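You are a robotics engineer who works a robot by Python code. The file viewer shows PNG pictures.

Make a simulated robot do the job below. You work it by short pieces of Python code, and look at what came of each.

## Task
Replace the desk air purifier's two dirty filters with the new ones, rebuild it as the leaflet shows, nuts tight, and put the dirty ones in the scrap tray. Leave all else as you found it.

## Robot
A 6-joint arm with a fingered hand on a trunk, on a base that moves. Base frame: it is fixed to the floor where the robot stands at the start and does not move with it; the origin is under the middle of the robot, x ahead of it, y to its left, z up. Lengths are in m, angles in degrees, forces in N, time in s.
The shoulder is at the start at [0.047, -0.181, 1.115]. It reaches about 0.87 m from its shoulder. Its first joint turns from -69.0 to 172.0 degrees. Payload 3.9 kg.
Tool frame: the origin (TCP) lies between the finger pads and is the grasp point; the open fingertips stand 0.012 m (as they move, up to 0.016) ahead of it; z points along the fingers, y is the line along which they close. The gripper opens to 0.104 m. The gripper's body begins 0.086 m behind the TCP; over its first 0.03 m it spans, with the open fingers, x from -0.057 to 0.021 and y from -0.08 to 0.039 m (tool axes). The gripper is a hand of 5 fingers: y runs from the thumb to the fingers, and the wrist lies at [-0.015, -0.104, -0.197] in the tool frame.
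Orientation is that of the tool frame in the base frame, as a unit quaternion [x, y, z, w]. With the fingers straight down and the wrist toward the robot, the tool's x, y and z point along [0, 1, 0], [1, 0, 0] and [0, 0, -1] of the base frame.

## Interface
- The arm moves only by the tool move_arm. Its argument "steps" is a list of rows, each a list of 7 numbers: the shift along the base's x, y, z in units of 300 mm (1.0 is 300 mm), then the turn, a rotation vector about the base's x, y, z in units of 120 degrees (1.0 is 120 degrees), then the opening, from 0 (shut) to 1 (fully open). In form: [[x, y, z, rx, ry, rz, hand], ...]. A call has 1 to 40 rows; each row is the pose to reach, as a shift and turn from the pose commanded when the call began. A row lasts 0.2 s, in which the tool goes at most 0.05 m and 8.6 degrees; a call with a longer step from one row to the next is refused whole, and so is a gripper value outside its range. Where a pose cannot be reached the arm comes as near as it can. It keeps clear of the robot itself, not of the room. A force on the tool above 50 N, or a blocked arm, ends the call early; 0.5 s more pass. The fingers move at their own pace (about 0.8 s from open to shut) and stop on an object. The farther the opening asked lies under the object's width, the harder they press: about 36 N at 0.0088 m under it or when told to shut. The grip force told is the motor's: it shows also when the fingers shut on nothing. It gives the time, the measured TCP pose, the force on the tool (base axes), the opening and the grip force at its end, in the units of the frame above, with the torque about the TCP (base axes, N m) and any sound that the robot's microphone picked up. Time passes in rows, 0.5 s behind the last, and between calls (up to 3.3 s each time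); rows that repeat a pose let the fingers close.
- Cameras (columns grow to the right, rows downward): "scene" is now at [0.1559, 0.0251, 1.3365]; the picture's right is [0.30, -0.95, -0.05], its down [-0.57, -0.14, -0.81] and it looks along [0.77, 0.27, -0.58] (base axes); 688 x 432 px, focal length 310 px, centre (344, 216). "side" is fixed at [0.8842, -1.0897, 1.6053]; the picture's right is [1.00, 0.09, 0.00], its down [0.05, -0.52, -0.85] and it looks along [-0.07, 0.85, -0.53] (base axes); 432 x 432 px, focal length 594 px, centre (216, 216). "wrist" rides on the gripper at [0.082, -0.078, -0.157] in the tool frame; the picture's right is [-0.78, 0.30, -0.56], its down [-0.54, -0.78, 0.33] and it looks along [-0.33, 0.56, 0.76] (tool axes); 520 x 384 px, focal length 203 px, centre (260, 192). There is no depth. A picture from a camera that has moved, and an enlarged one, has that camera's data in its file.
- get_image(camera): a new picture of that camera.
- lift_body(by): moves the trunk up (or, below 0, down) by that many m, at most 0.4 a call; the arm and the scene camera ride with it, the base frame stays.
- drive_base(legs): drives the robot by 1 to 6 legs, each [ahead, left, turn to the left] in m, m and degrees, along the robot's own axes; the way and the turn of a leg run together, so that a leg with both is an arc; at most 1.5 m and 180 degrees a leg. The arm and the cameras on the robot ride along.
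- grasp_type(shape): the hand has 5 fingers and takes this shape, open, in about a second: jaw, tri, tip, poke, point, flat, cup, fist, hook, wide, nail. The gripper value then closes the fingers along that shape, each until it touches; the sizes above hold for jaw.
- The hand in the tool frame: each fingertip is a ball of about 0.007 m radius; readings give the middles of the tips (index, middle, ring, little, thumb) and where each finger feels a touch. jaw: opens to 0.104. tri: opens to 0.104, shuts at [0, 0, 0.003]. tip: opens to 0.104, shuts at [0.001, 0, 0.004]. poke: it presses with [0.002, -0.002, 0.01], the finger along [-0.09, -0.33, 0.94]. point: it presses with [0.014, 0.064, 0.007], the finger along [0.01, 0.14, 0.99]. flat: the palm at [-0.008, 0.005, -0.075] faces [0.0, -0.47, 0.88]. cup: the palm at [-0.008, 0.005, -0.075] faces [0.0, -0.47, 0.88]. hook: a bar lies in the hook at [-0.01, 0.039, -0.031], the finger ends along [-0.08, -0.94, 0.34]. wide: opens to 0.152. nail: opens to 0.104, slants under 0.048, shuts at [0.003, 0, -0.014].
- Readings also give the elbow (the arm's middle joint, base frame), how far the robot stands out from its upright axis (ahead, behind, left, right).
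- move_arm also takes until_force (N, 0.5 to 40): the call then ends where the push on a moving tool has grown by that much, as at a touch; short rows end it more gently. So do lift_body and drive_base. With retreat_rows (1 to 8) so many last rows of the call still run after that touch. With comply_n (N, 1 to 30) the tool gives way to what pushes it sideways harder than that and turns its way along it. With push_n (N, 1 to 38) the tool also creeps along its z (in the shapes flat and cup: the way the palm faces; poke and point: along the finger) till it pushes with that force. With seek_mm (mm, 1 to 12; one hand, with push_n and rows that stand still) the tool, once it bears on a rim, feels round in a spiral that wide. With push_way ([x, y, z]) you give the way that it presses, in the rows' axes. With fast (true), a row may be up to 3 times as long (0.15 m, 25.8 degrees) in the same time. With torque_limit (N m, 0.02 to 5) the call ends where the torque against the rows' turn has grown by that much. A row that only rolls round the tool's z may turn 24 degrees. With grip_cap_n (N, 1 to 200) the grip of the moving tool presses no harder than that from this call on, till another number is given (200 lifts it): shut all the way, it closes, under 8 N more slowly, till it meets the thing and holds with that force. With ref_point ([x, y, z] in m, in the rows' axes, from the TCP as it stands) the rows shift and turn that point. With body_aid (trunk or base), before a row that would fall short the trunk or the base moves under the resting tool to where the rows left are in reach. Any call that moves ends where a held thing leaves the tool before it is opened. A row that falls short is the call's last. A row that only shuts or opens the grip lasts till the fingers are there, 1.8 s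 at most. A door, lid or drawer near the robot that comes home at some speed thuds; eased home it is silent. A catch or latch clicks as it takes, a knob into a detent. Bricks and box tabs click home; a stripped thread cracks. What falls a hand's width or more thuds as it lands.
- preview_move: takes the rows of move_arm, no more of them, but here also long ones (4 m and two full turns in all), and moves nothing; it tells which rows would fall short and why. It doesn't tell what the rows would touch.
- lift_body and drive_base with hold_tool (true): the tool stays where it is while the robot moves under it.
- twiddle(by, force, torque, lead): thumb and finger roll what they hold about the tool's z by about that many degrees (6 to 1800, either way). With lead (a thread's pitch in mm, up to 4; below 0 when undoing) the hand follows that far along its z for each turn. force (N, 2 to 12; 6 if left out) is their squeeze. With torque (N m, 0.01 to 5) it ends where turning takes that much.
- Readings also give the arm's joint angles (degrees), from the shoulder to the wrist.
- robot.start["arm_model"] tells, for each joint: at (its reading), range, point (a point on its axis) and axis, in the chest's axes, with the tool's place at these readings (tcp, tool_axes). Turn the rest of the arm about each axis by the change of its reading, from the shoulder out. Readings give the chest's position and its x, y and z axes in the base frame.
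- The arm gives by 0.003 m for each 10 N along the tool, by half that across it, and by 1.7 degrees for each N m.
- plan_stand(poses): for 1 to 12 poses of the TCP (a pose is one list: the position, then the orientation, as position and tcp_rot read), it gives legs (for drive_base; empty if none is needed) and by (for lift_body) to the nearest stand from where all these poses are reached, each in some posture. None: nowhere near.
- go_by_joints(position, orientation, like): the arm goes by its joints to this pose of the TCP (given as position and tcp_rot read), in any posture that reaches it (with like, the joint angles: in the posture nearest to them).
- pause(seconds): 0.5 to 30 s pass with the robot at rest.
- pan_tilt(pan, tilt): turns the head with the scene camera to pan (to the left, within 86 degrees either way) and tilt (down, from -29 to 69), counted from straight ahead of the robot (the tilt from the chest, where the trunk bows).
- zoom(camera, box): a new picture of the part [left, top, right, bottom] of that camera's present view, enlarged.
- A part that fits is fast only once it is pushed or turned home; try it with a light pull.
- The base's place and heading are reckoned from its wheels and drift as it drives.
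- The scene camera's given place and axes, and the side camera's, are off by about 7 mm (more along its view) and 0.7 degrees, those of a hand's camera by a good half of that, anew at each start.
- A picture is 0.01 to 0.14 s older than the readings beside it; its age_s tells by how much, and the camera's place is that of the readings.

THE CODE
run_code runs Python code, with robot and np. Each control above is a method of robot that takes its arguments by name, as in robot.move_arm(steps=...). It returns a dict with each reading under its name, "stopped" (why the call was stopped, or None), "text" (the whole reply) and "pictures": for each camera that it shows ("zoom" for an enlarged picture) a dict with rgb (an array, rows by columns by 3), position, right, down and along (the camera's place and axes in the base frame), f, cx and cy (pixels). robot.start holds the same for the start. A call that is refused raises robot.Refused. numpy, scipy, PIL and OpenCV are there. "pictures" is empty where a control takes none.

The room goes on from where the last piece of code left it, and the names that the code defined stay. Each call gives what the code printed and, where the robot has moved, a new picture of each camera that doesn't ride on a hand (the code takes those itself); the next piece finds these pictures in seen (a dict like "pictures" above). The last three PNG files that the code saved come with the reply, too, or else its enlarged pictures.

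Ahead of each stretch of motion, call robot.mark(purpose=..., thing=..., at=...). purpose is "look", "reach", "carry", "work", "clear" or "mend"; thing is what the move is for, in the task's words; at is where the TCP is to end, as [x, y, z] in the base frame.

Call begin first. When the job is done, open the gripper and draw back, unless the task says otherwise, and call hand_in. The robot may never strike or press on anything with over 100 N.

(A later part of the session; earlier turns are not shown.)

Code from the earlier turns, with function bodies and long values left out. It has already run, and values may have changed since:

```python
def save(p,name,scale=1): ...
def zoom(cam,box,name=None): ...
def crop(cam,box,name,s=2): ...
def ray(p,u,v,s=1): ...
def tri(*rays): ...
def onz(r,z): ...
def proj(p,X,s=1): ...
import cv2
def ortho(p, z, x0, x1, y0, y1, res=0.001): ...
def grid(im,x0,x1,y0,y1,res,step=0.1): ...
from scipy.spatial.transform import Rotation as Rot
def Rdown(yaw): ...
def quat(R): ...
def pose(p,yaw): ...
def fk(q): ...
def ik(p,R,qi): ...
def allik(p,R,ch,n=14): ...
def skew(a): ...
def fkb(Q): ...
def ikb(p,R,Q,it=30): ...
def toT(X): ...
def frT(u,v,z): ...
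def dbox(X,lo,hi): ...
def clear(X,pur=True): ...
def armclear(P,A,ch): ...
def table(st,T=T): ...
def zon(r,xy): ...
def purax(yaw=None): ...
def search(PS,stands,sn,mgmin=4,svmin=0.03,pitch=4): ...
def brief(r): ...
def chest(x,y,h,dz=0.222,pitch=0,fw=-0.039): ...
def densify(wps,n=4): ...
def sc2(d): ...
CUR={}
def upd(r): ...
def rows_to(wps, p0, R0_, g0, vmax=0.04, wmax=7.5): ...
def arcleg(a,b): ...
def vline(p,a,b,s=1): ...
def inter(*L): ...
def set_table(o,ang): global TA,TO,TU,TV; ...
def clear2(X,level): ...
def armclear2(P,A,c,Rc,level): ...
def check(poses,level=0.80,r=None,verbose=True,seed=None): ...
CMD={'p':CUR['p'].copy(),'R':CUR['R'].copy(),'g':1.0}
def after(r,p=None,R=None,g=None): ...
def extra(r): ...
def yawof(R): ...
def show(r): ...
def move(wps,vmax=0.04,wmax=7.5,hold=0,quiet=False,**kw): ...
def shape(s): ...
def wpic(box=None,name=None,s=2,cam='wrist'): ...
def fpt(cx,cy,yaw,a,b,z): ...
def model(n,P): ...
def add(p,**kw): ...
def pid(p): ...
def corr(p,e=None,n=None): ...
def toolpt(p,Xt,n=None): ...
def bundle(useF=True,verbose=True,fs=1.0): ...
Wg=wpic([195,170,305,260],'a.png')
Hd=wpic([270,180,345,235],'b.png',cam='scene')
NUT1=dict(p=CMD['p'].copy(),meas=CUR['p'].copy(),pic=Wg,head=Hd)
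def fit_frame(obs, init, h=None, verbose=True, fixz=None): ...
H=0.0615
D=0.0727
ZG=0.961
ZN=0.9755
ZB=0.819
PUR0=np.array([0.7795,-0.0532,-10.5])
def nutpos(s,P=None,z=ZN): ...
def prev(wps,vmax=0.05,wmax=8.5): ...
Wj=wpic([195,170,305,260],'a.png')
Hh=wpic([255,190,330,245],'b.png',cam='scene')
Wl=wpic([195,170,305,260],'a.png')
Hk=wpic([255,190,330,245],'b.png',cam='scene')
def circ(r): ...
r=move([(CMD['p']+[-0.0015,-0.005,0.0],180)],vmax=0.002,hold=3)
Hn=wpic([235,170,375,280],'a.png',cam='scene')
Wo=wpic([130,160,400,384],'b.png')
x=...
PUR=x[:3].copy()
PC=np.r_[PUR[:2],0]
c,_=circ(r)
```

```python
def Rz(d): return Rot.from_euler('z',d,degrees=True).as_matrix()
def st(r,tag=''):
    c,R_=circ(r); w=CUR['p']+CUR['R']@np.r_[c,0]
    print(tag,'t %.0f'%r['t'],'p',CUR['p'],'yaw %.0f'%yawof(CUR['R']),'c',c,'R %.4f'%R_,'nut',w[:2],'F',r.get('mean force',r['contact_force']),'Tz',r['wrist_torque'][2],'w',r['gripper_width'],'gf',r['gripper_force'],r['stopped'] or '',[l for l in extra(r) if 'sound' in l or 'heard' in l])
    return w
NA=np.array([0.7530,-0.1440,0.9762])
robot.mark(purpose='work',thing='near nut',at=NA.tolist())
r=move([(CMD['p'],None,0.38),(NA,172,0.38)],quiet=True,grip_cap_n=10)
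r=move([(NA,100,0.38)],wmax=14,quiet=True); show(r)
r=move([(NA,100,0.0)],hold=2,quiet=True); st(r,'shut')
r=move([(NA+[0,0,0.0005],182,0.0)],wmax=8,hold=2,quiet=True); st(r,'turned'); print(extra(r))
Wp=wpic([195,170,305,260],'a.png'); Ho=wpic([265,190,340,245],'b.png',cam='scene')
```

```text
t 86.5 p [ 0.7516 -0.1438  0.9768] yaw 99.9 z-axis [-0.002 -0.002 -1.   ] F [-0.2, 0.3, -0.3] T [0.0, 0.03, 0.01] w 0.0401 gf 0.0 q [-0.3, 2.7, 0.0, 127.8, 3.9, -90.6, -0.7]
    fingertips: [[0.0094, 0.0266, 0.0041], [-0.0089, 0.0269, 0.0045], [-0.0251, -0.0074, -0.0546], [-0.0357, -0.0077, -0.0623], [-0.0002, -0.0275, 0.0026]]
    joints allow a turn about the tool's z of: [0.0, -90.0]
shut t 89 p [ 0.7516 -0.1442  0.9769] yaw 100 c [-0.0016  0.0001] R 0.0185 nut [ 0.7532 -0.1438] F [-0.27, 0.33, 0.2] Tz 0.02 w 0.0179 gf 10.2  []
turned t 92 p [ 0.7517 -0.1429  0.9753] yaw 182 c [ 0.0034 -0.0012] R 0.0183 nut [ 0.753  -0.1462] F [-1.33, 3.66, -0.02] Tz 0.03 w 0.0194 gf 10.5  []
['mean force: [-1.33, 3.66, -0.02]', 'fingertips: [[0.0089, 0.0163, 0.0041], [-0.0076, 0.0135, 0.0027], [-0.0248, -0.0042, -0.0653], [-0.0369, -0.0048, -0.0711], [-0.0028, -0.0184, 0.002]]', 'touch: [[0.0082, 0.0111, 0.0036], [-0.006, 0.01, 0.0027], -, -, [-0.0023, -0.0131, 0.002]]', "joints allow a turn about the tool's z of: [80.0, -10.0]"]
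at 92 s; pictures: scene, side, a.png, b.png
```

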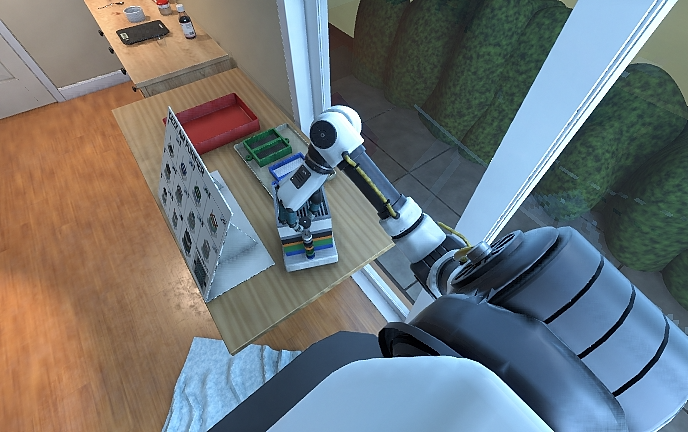

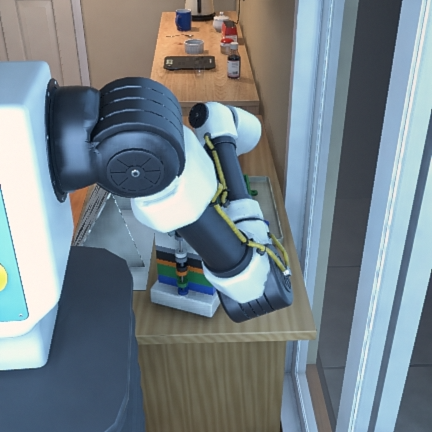

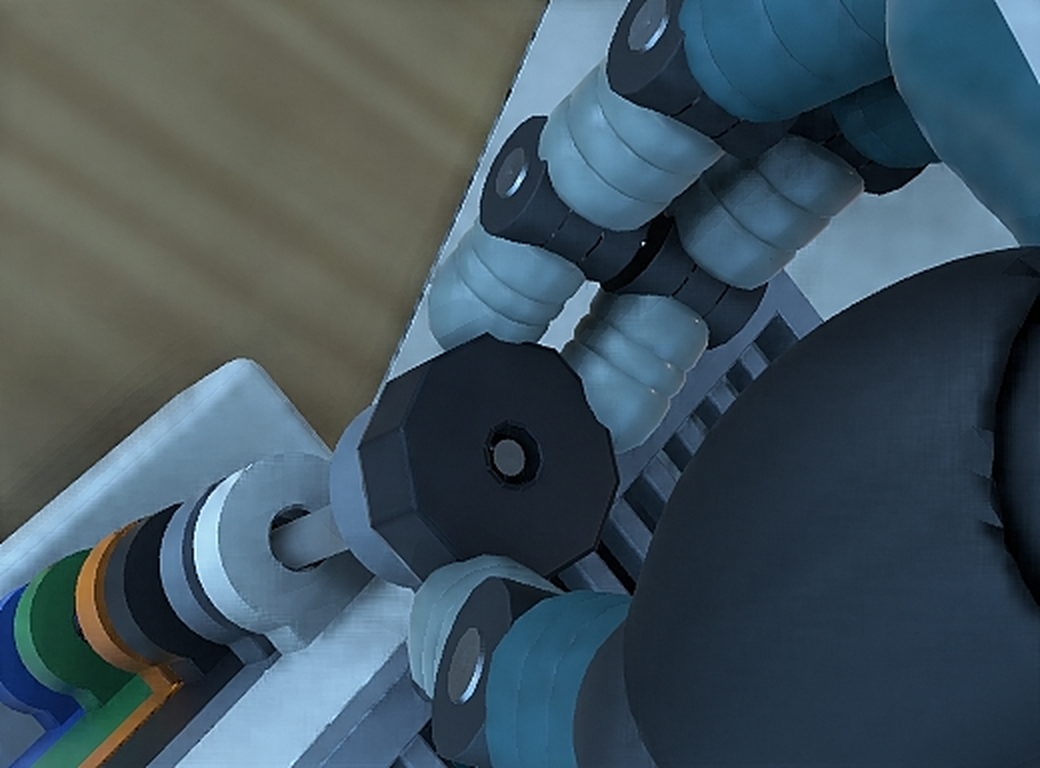

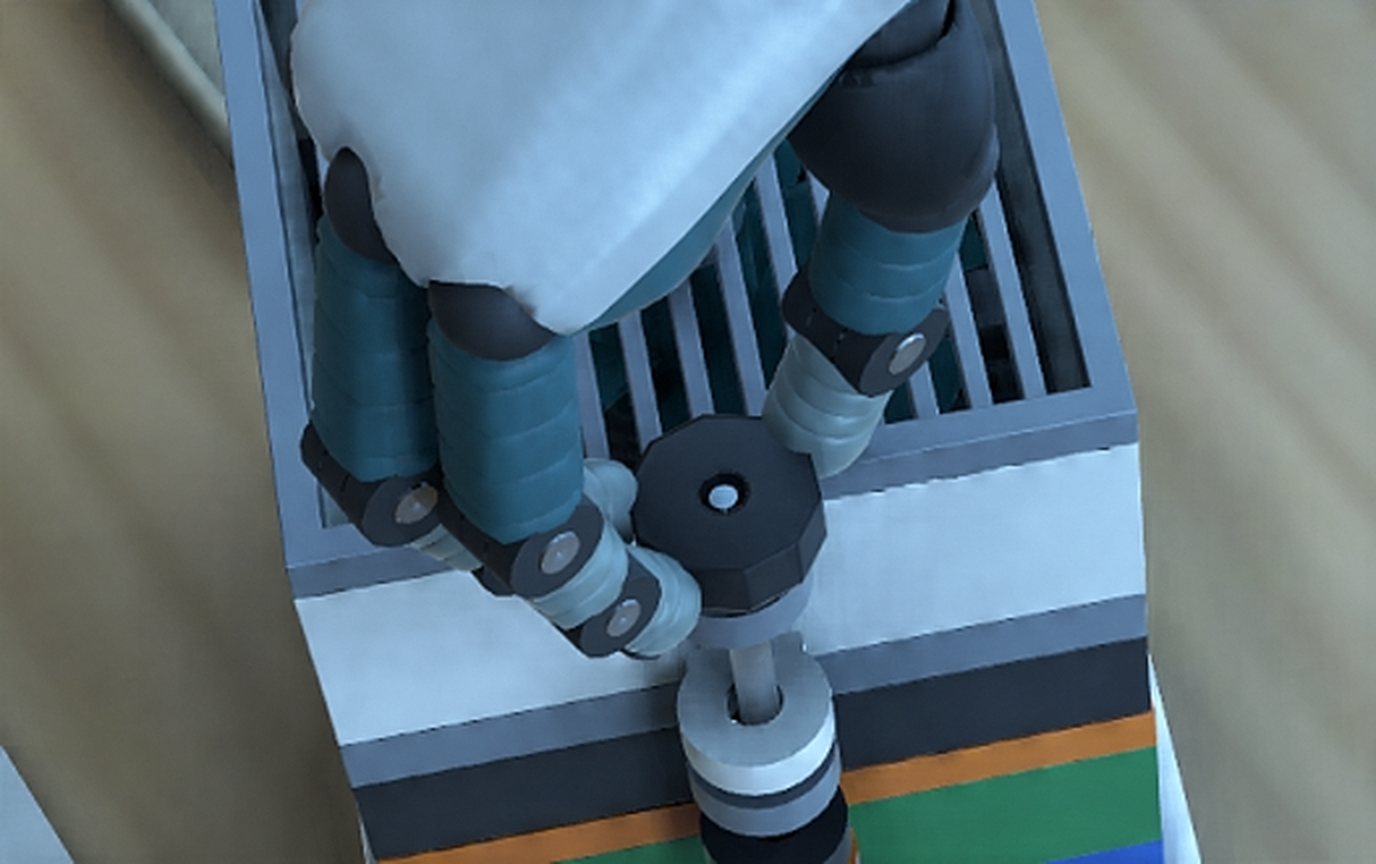

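```python
def rect(p,c,z,half=0.018,res=0.0001):
    q=corr(p); xs=np.arange(-half,half,res)
    X,Y=np.meshgrid(c[0]+xs,c[1]-xs)
    uv=proj(q,np.stack([X,Y,np.full_like(X,z)],-1)).astype(np.float32)-0.5
    return cv2.remap(p['rgb'],uv[...,0],uv[...,1],cv2.INTER_CUBIC)
def gam(im,g=0.55): return (255*(im/255.)**g).astype(np.uint8)
rowsI=[]
for L in ([(Wg,(524,455)),(Wj,(543,456)),(Wl,(531,476)),(Wp,(513,455))],[(Hd,(655,512)),(Hh,(667,509)),(Hk,(749,539)),(Ho,(722,494))]):
    rowsI.append(np.hstack([gam(rect(p,onz(ray(corr(p),*uv,2),ZN),ZN)) for p,uv in L]))
save(np.vstack(rowsI),'a.png')
```

```text
at 92 s; pictures: a.png
```

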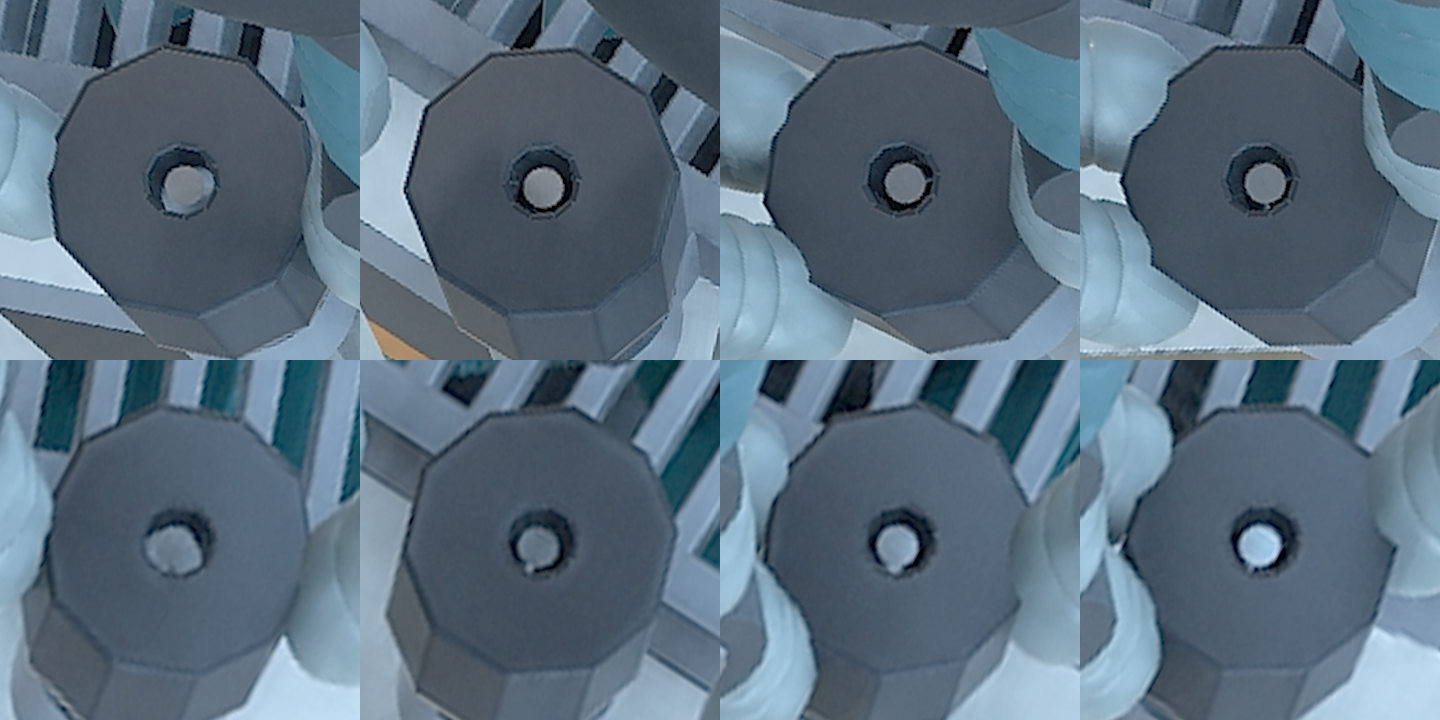

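```python
NA=np.array([0.7535,-0.1445,0.9762])
def stroke(N,y0,y1,dz=0.0,cap=10,gopen=0.38,tag='',pic=False,wturn=10):
    r=move([(CMD['p'],None,gopen),(N,y0,gopen)],wmax=16,quiet=True,grip_cap_n=cap)
    r=move([(N,y0,0.0)],quiet=True); w0=st(r,tag+' shut')
    a=wpic([195,170,305,260]) if pic else None
    r=move([(N+[0,0,dz],y1,0.0)],wmax=wturn,hold=2,quiet=True); w1=st(r,tag+' turned')
    b=wpic([195,170,305,260]) if pic else None
    return r,w0,w1,a,b
r,w0,w1,a,b=stroke(NA,100,182,0.0005,pic=True)
save(np.hstack([gam(rect(p,onz(ray(corr(p),520,455,2),ZN),ZN,0.022)) for p in (Wp,a,b)]),'a.png')
```

```text
shut t 97 p [ 0.7533 -0.1449  0.9746] yaw 100 c [0.0031 0.0003] R 0.0188 nut [ 0.7502 -0.1452] F [0.08, 0.56, 0.03] Tz 0.01 w 0.0198 gf 7.6  []
 turned t 99 p [ 0.7529 -0.1445  0.9749] yaw 182 c [0.002  0.0007] R 0.0184 nut [ 0.7523 -0.1465] F [-1.48, 2.04, 0.06] Tz -0.06 w 0.0192 gf 9.8  []
at 99 s; pictures: scene, side, a.png
```

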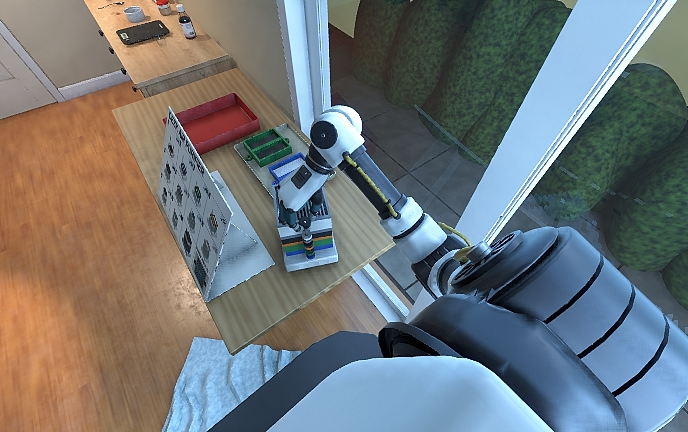

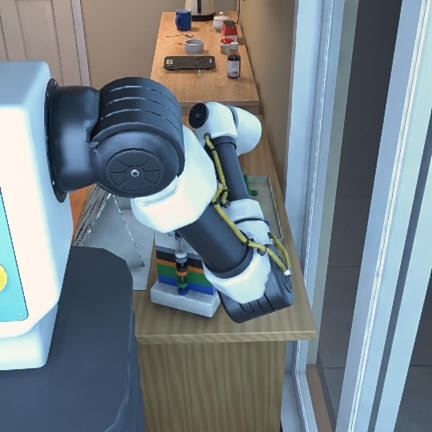

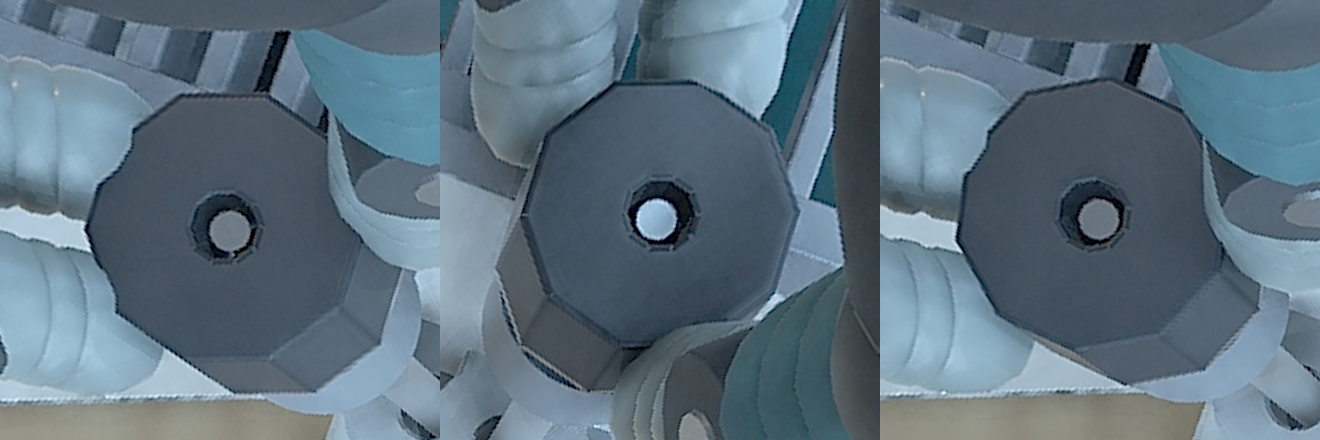

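```python
NA=np.array([0.7522,-0.1455,0.9762]); Wq=b
for i in range(4):
    r,w0,w1,a,b=stroke(NA,100,182,0.0005,pic=(i==3),wturn=12); NA[2]+=0.0003
Hp=wpic([265,190,340,245],'b.png',cam='scene')
save(np.hstack([gam(rect(p,onz(ray(corr(p),520,455,2),ZN),ZN,0.022)) for p in (Wq,a,b)]),'a.png')
```

```text
shut t 103 p [ 0.7505 -0.1461  0.9758] yaw 100 c [-0.001   0.0016] R 0.0187 nut [ 0.7512 -0.1443] F [-0.17, 0.86, 0.19] Tz 0.01 w 0.0204 gf 10.1  []
 turned t 105 p [ 0.7529 -0.1471  0.9762] yaw 182 c [-0.0021  0.0004] R 0.0181 nut [ 0.7524 -0.145 ] F [1.95, -0.46, -0.08] Tz 0.01 w 0.0198 gf 10.0  []
 shut t 109 p [ 0.7514 -0.1467  0.9763] yaw 100 c [-0.0007  0.0011] R 0.0189 nut [ 0.7519 -0.1455] F [-0.02, 0.61, 0.16] Tz -0.05 w 0.0214 gf 7.1  []
 turned t 112 p [ 0.7533 -0.1461  0.9766] yaw 182 c [-0.0015 -0.0001] R 0.0190 nut [ 0.7533 -0.1446] F [1.91, -0.25, 0.2] Tz -0.01 w 0.0195 gf 8.8  []
 shut t 116 p [ 0.7516 -0.1465  0.9758] yaw 100 c [-0.0004  0.001 ] R 0.0184 nut [ 0.7519 -0.1455] F [-0.55, 0.23, 0.0] Tz 0.0 w 0.0195 gf 7.2  []
 turned t 118 p [ 0.7542 -0.1452  0.9759] yaw 182 c [-0.0006  0.0003] R 0.0184 nut [ 0.7539 -0.1446] F [2.02, -0.41, 0.19] Tz -0.02 w 0.0204 gf 9.7  []
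 shut t 122 p [ 0.7522 -0.1455  0.9759] yaw 100 c [0.0004 0.0019] R 0.0186 nut [ 0.7515 -0.1437] F [-0.44, 0.37, 0.05] Tz 0.01 w 0.0208 gf 9.7  []
 turned t 124 p [ 0.7534 -0.1452  0.9763] yaw 182 c [0.0002 0.0008] R 0.0186 nut [ 0.7526 -0.1454] F [1.85, 0.46, -0.57] Tz 0.0 w 0.0198 gf 9.8  []
at 124 s; pictures: scene, side, b.png, a.png
```

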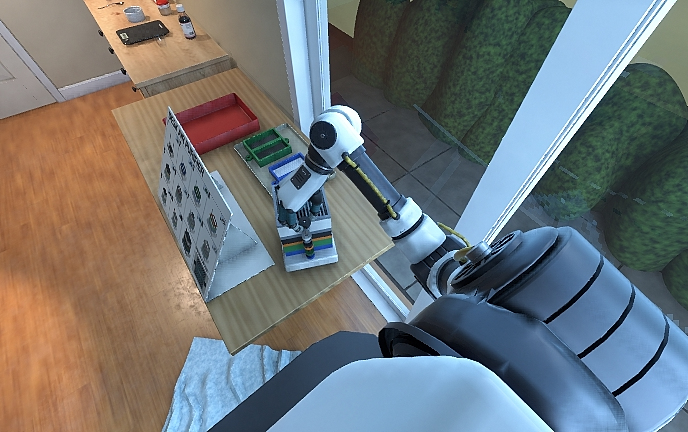

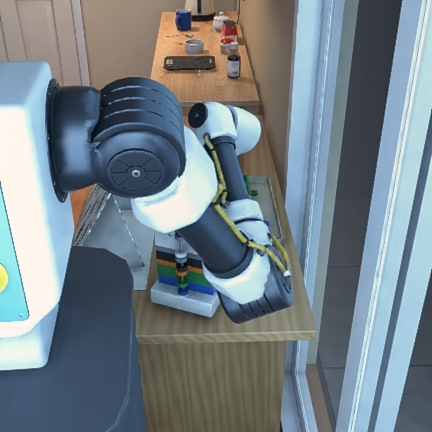

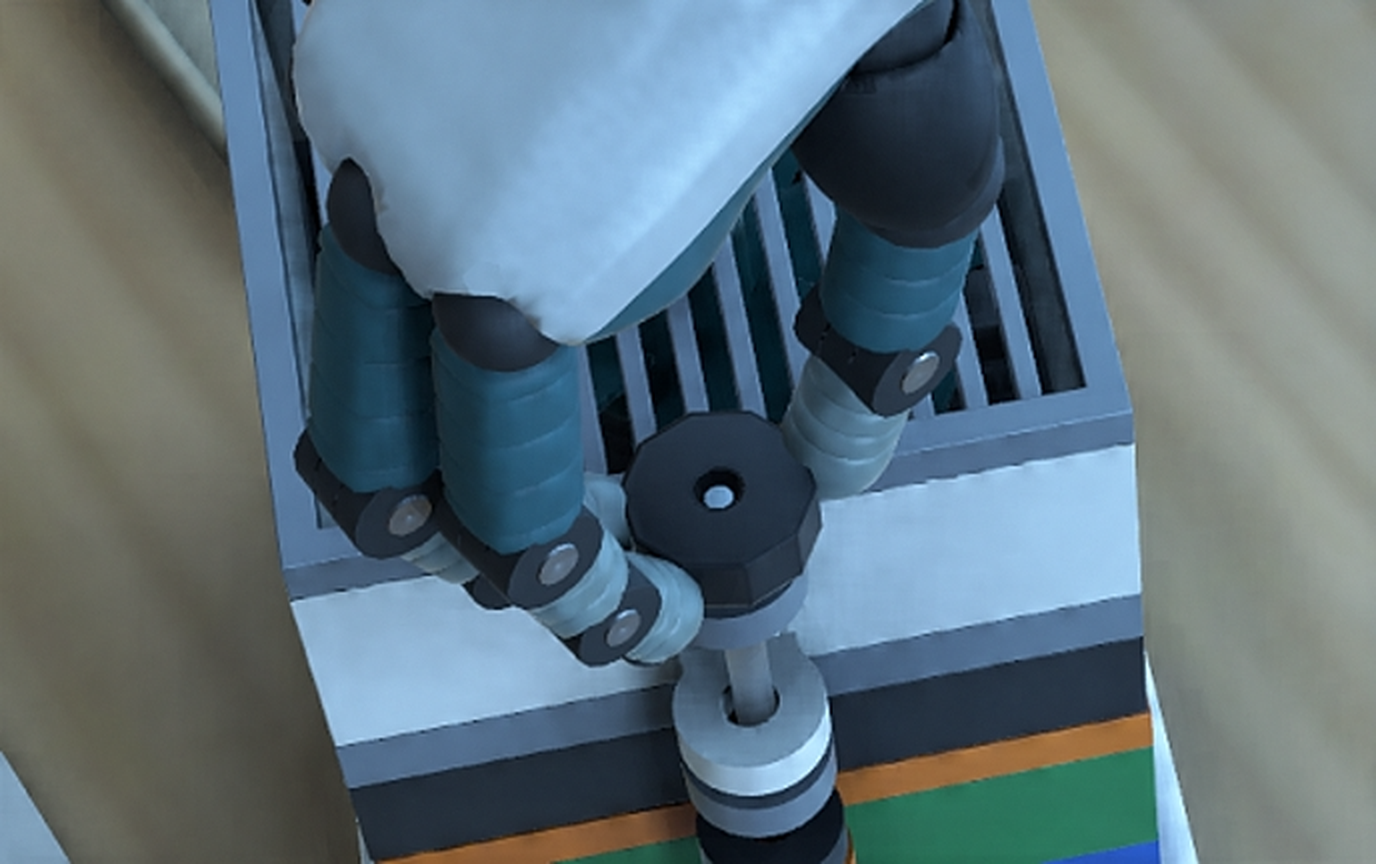

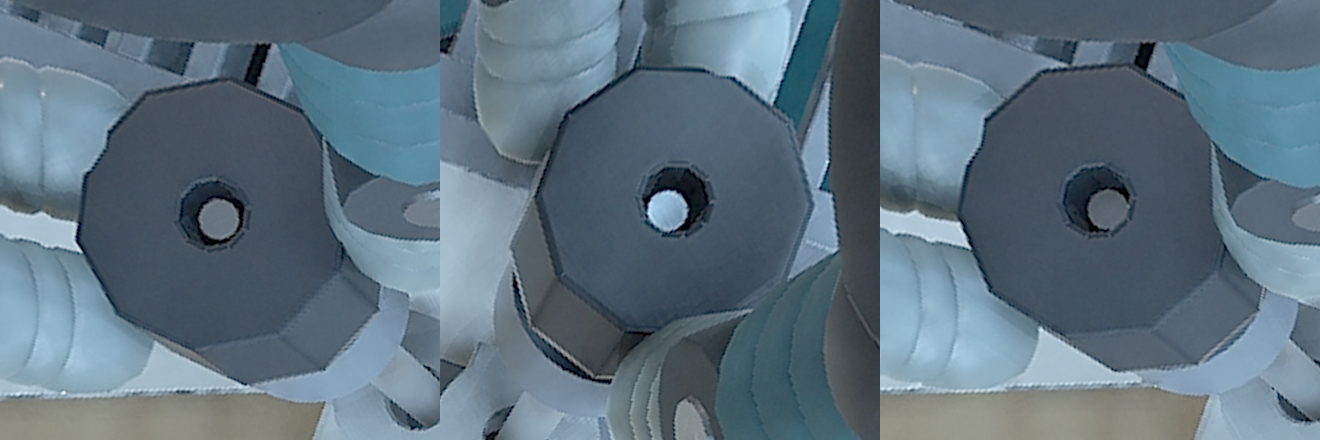

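```python
def stroke1(N,y0,y1,dz,cap=10,gopen=0.36,tag='',wturn=14,wback=17,**kw):
    W=[(CMD['p'].copy(),CMD['R'],gopen),(N,Rdown(y0),gopen)]
    rows=rows_to(W,CMD['p'],CMD['R'],CMD['g'],0.04,wback)
    rel=lambda p,R,g: rows_to([(p,R,g)],CMD['p'],CMD['R'],g,9,999)[0]
    rows+=[rel(N,Rdown(y0),0.0)]
    n=int(np.ceil(abs(y1-y0)/wturn))
    for s in np.arange(1,n+1)/n: rows.append(rel(N+[0,0,dz*s],Rdown(y0+(y1-y0)*s),0.0))
    rows+=[rows[-1]]*2
    r=robot.move_arm(steps=rows,grip_cap_n=cap,**kw); after(r,N+[0,0,dz],Rdown(y1),0.0); st(r,tag); return r
NA=np.array([0.7527,-0.1452,0.9778]); TOT=6
for i in range(5):
    r=stroke1(NA,100,182,0.0022,tag=str(TOT+1)); TOT+=1; NA[2]+=0.0003
    if r['stopped'] or r['mean force'][2]>-0.7: break
b=wpic([195,170,305,260],'a.png'); Hq=wpic([265,190,340,245],'b.png',cam='scene')
```

```text
7 t 129 p [ 0.7537 -0.1457  0.9781] yaw 182 c [-0.0009  0.0006] R 0.0182 nut [ 0.7531 -0.1448] F [0.47, 1.47, -1.75] Tz -0.05 w 0.0198 gf 10.3  []
8 t 134 p [ 0.7533 -0.1461  0.9786] yaw 182 c [-0.001   0.0002] R 0.0179 nut [ 0.7531 -0.1451] F [-0.27, -1.58, -1.87] Tz 0.02 w 0.0181 gf 9.7  []
9 t 139 p [ 0.7533 -0.1458  0.9782] yaw 182 c [-0.0007 -0.0003] R 0.0181 nut [ 0.7536 -0.1451] F [-0.36, -0.97, -2.61] Tz -0.03 w 0.019 gf 10.0  []
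10 t 145 p [ 0.7533 -0.1441  0.9782] yaw 182 c [ 0.0005 -0.0007] R 0.0184 nut [ 0.754  -0.1446] F [-0.64, 1.88, -2.32] Tz -0.04 w 0.0204 gf 9.7  []
11 t 150 p [ 0.7535 -0.1444  0.9782] yaw 182 c [0.0002 0.0004] R 0.0182 nut [ 0.7531 -0.1446] F [1.12, 1.63, -3.68] Tz 0.0 w 0.0221 gf 9.9  []
at 150 s; pictures: scene, side, a.png, b.png
```

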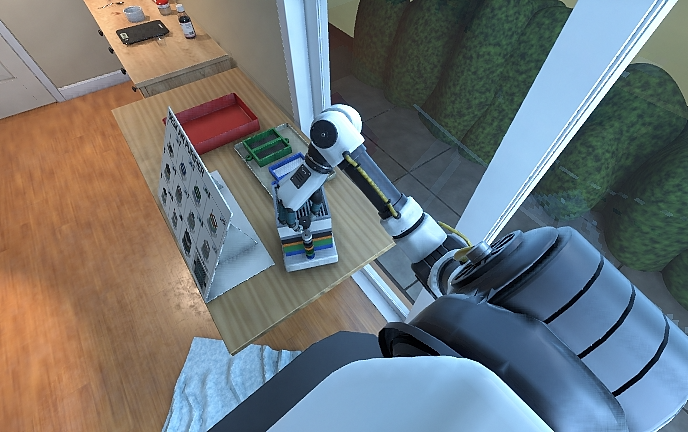

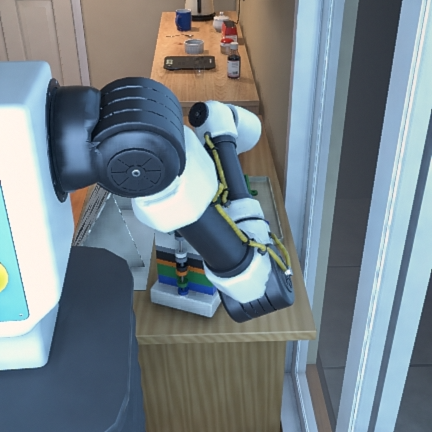

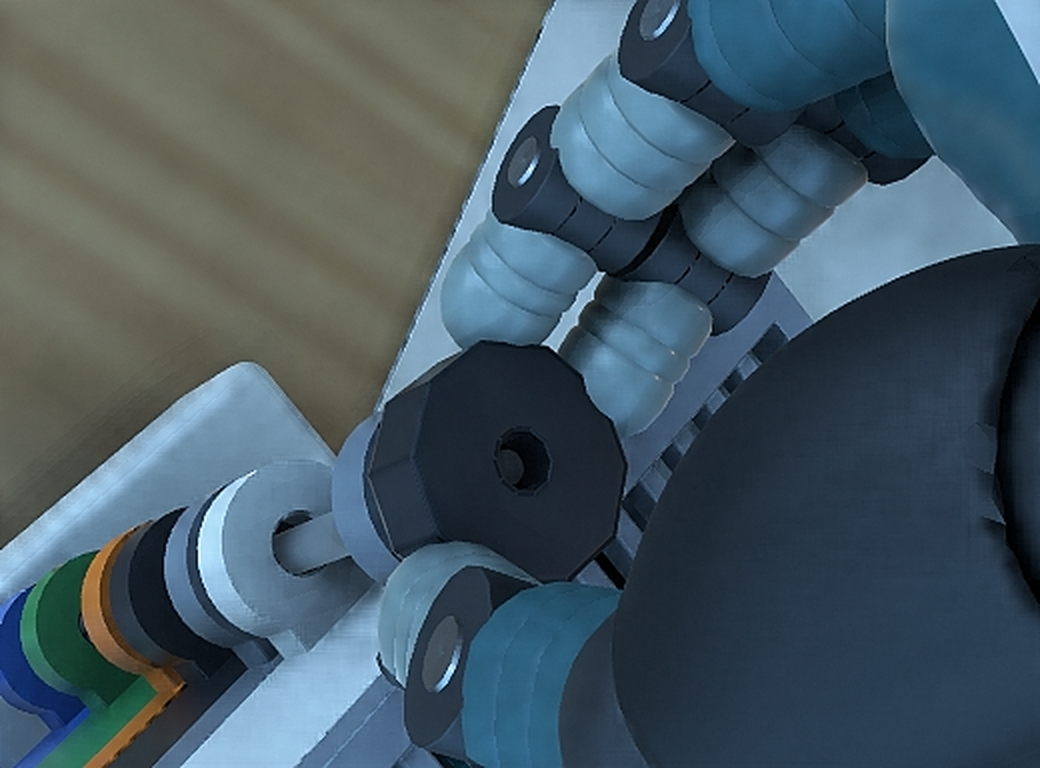

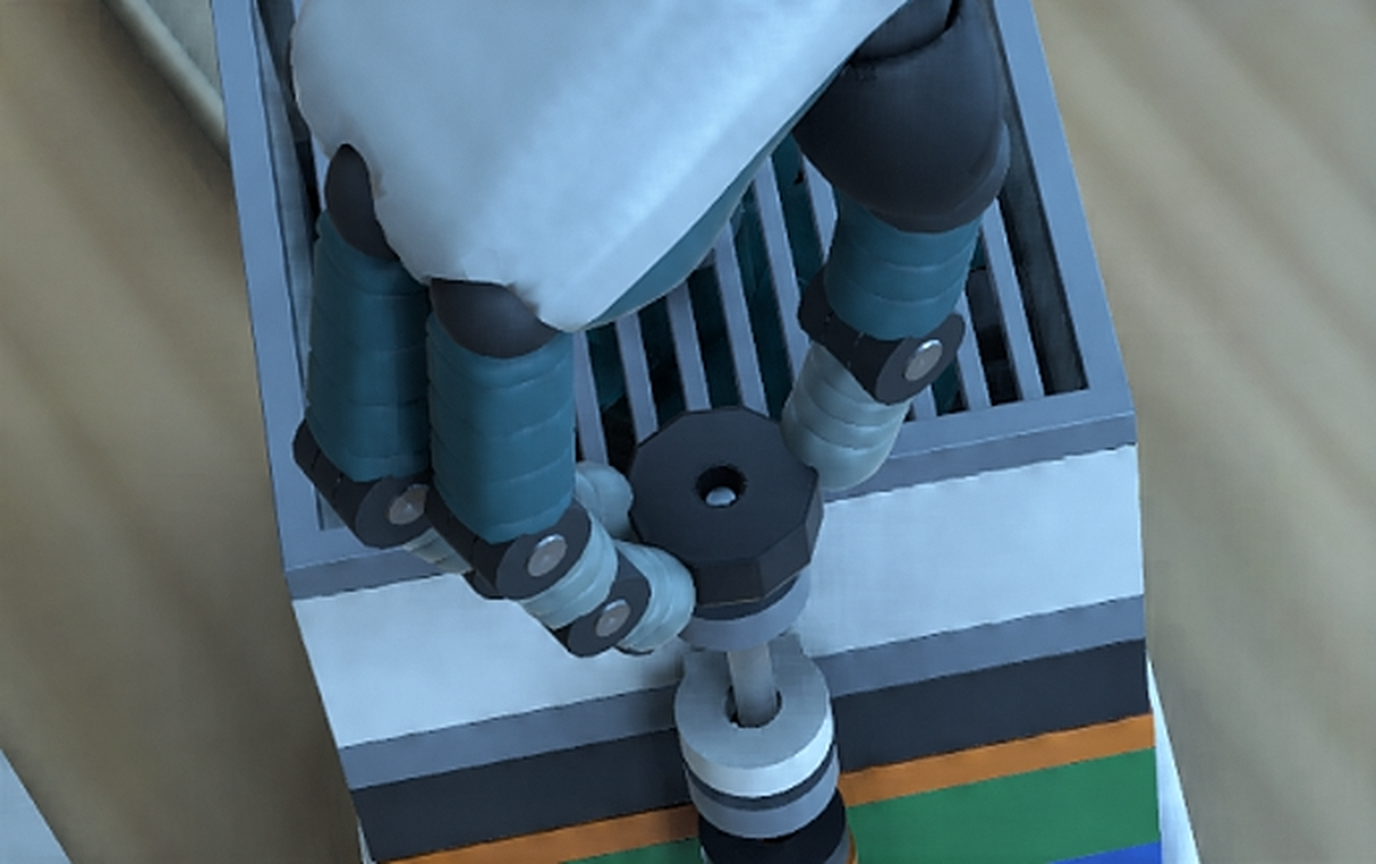

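```python
NA=np.array([0.7527,-0.1452,0.9776])
for i in range(10):
    r=stroke1(NA,100,182,0.0022,tag=str(TOT+1)); TOT+=1; NA[2]+=0.00023
    if r['stopped'] or r['mean force'][2]>-0.7: break
b=wpic([195,170,305,260],'a.png'); Hr=wpic([265,190,340,245],'b.png',cam='scene')
```

```text
12 t 156 p [ 0.7541 -0.1457  0.977 ] yaw 182 c [-0.0019  0.0005] R 0.0184 nut [ 0.7535 -0.1438] F [0.85, -1.0, -2.02] Tz -0.04 w 0.0212 gf 10.0  []
13 t 161 p [ 0.7518 -0.1454  0.9784] yaw 182 c [-0.0011 -0.0003] R 0.0188 nut [ 0.7521 -0.1443] F [-0.69, -0.87, -1.0] Tz -0.05 w 0.0194 gf 8.8  []
14 t 166 p [ 0.7534 -0.1442  0.9778] yaw 182 c [-0.0003 -0.0001] R 0.0182 nut [ 0.7535 -0.1439] F [2.18, 1.22, -0.61] Tz -0.04 w 0.0207 gf 10.1  []
at 166 s; pictures: scene, side, a.png, b.png
```

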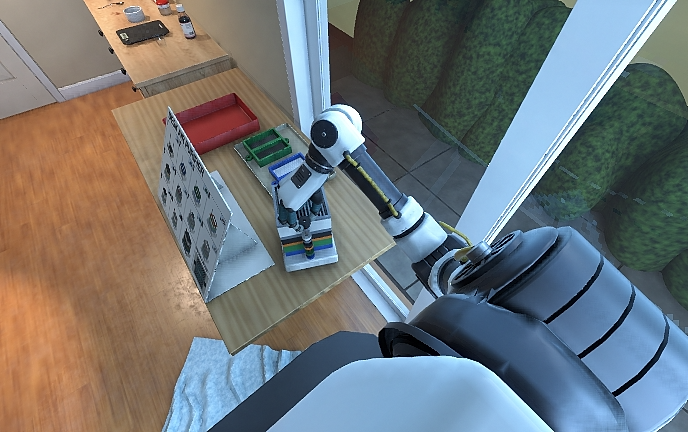

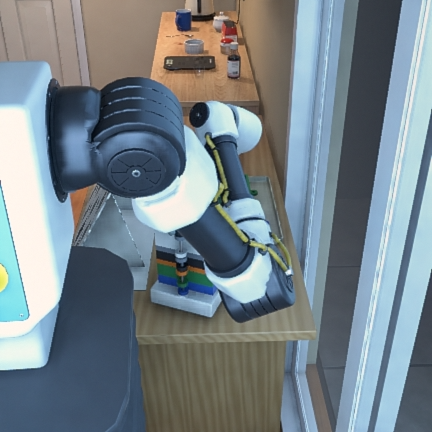

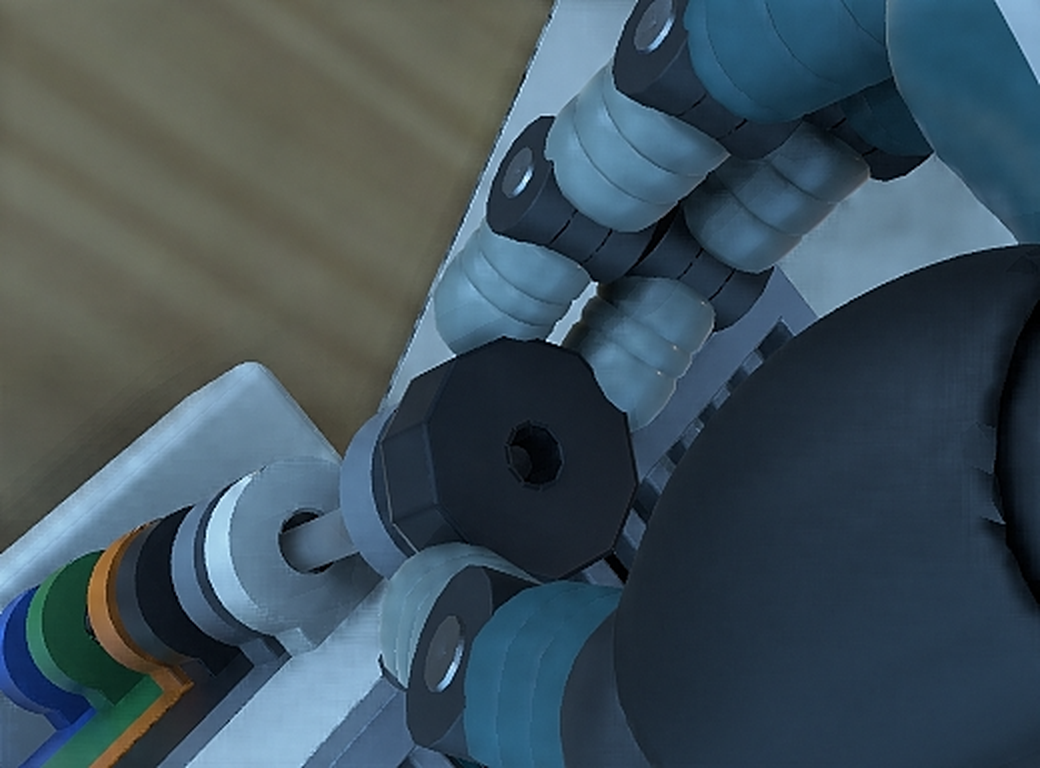

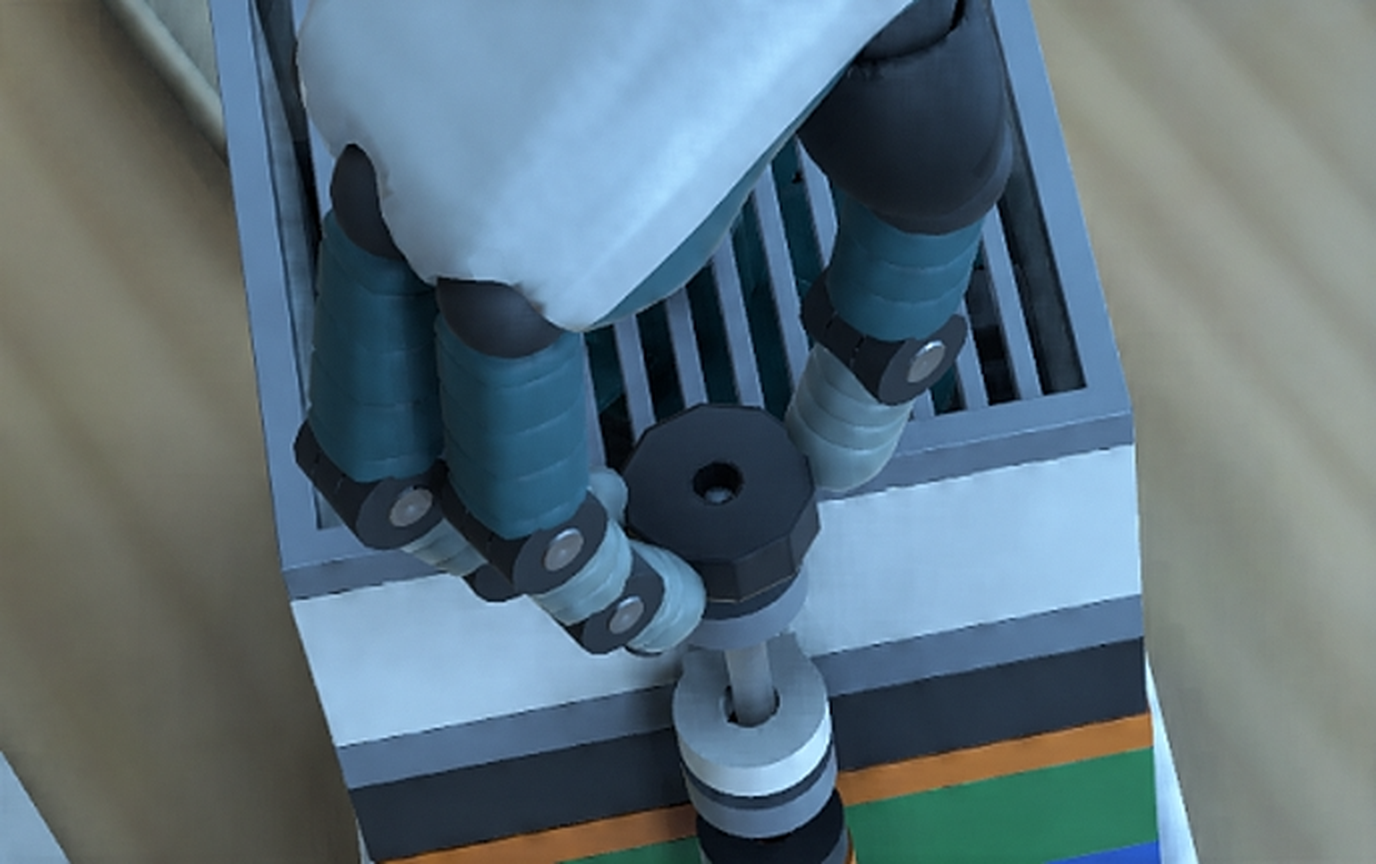

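```python
r=move([(CMD['p']+[0,0,0.002],)],hold=3,quiet=True); st(r,'pull')
if r['mean force'][2]<-1.5:
    for i in range(10):
        r=stroke1(NA,100,182,0.0035,tag=str(TOT+1)); TOT+=1; NA[2]+=0.00023
        if r['stopped'] or r['mean force'][2]>-1.0: break
b=wpic([195,170,305,260],'a.png'); Hr=wpic([265,190,340,245],'b.png',cam='scene')
```

```text
pull t 167 p [ 0.7535 -0.1439  0.9783] yaw 182 c [0.0007 0.0002] R 0.0185 nut [ 0.7534 -0.1446] F [1.38, -0.35, -3.58] Tz 0.01 w 0.0204 gf 10.2  []
15 t 173 p [ 0.7536 -0.1449  0.9787] yaw 182 c [0.0001 0.0003] R 0.0184 nut [ 0.7533 -0.145 ] F [1.32, 2.38, -3.74] Tz -0.05 w 0.0201 gf 9.9  []
16 t 178 p [ 0.753  -0.1445  0.9782] yaw 182 c [0.0001 0.0006] R 0.0185 nut [ 0.7524 -0.1447] F [0.38, -1.27, -4.77] Tz -0.01 w 0.0205 gf 9.9  []
17 t 184 p [ 0.7532 -0.1444  0.9807] yaw 182 c [-0.0002  0.0013] R 0.0180 nut [ 0.7519 -0.1442] F [1.64, -1.35, -4.09] Tz -0.03 w 0.0196 gf 10.0  []
18 t 190 p [ 0.7526 -0.1449  0.9791] yaw 182 c [-0.0005  0.0004] R 0.0190 nut [ 0.7522 -0.1444] F [1.75, 0.77, -4.56] Tz -0.03 w 0.0188 gf 9.6  []
19 t 196 p [ 0.7525 -0.1441  0.9817] yaw 182 c [-0.      0.0006] R 0.0185 nut [ 0.7519 -0.1441] F [-0.03, 1.32, -0.32] Tz -0.02 w 0.0204 gf 7.9  []
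at 196 s; pictures: scene, side, a.png, b.png
```

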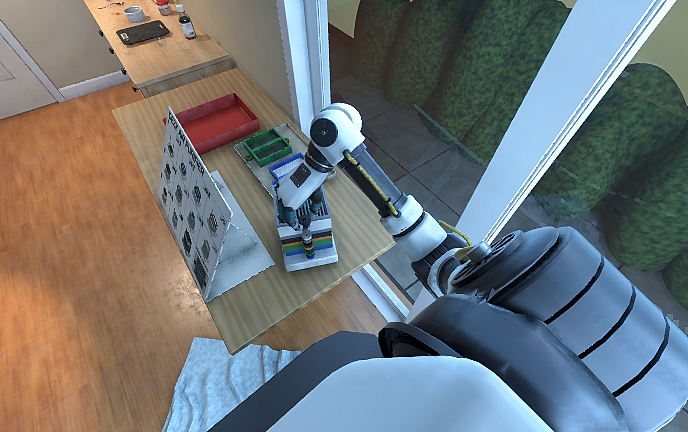

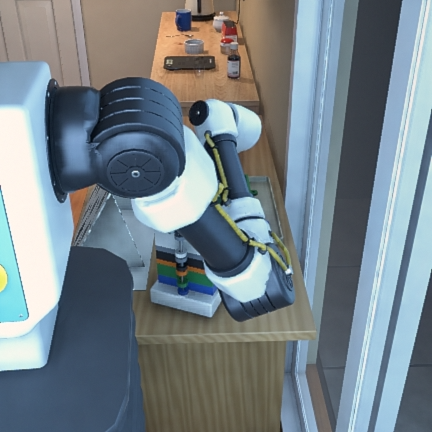

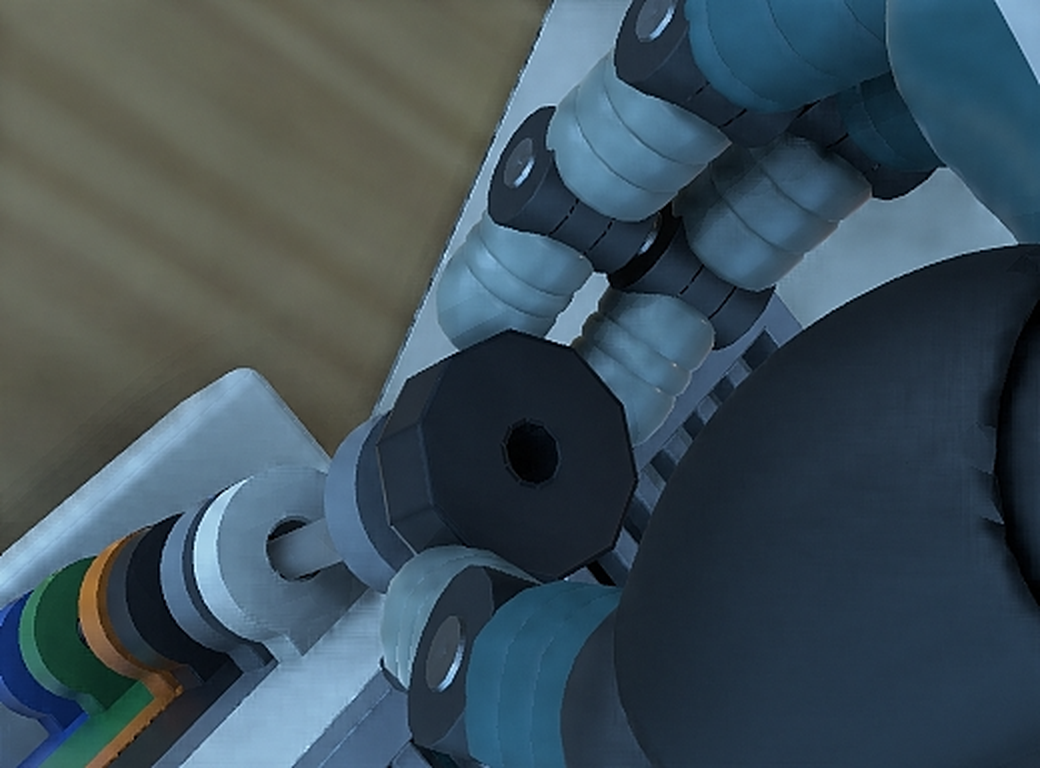

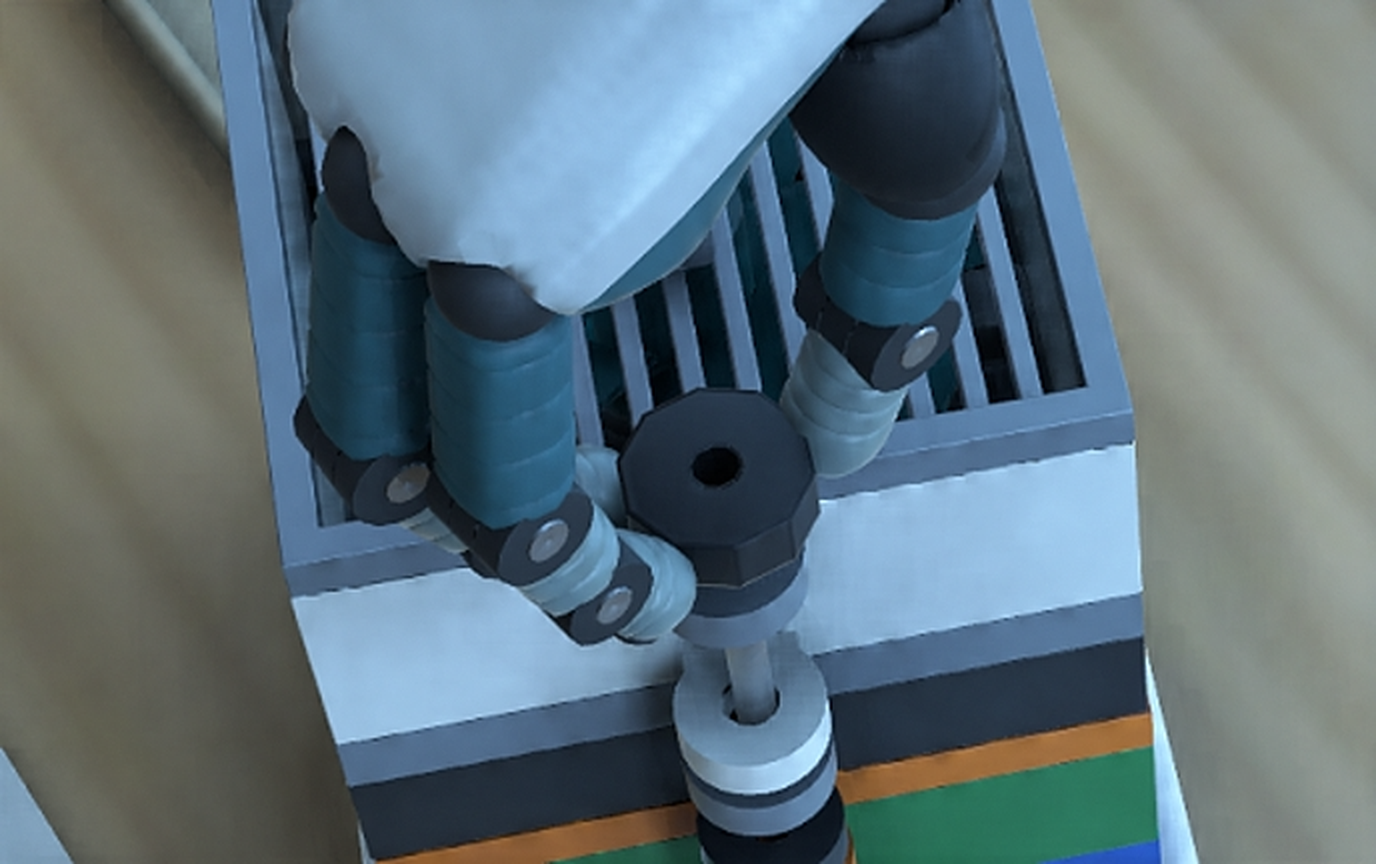

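```python
NUT1['free_cmd']=CMD['p'].copy(); NUT1['free_pic']=b
PN1=frT(0.380,0.026,0); PN2=frT(0.403,0.066,0)
wp=[(CMD['p']+[0,0,0.018],182),(frT(0.33,0.025,0.995),160),(frT(0.378,0.022,0.93),130),(PN1+[0,0,0.83],120),(PN1+[0,0,0.808],120)]
print(check(densify(wp,2),level=0.96,verbose=False)); print(prev(wp+[(PN1+[0,0,0.795],120),(PN2+[0,0,0.795],120)],9,90))
robot.mark(purpose='carry',thing='near nut',at=(PN1+[0,0,0.797]).tolist())
r=move(wp[:1],vmax=0.006,quiet=True); st(r,'lift')
r=move(wp[1:],vmax=0.03,quiet=True); st(r,'above')
Wr=wpic([150,130,370,300],'a.png'); Hs=wpic([300,210,420,290],'b.png',cam='scene')
```

```text
(np.float64(0.018926926190312637), np.float64(-0.022425819475051997), np.float64(7.023928508438374), np.float64(0.004042184904550744))
would fall short: row 3 (row 3: the arm can't take that pose from this posture; short by 0.061 m and 23.0 degrees; another posture of the arm reaches the last pose; with body_aid the robot looks for a place from which the rows are in reach)
lift t 197 p [ 0.7516 -0.1451  1.0004] yaw 182 c [0.0013 0.0002] R 0.0183 nut [ 0.7514 -0.1464] F [0.6, 0.3, 0.6] Tz 0.02 w 0.0205 gf 7.1  []
above t 198 p [ 0.7922 -0.1925  0.9956] yaw 165 c [0.0011 0.0004] R 0.0181 nut [ 0.7916 -0.1935] F [-1.2, 0.1, -0.5] Tz 0.03 w 0.0189 gf 7.8 stopped in row 3: the arm was blocked (forearm on something outside); the commanded pose is now the measured one []
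at 198 s; pictures: scene, side, a.png, b.png
```

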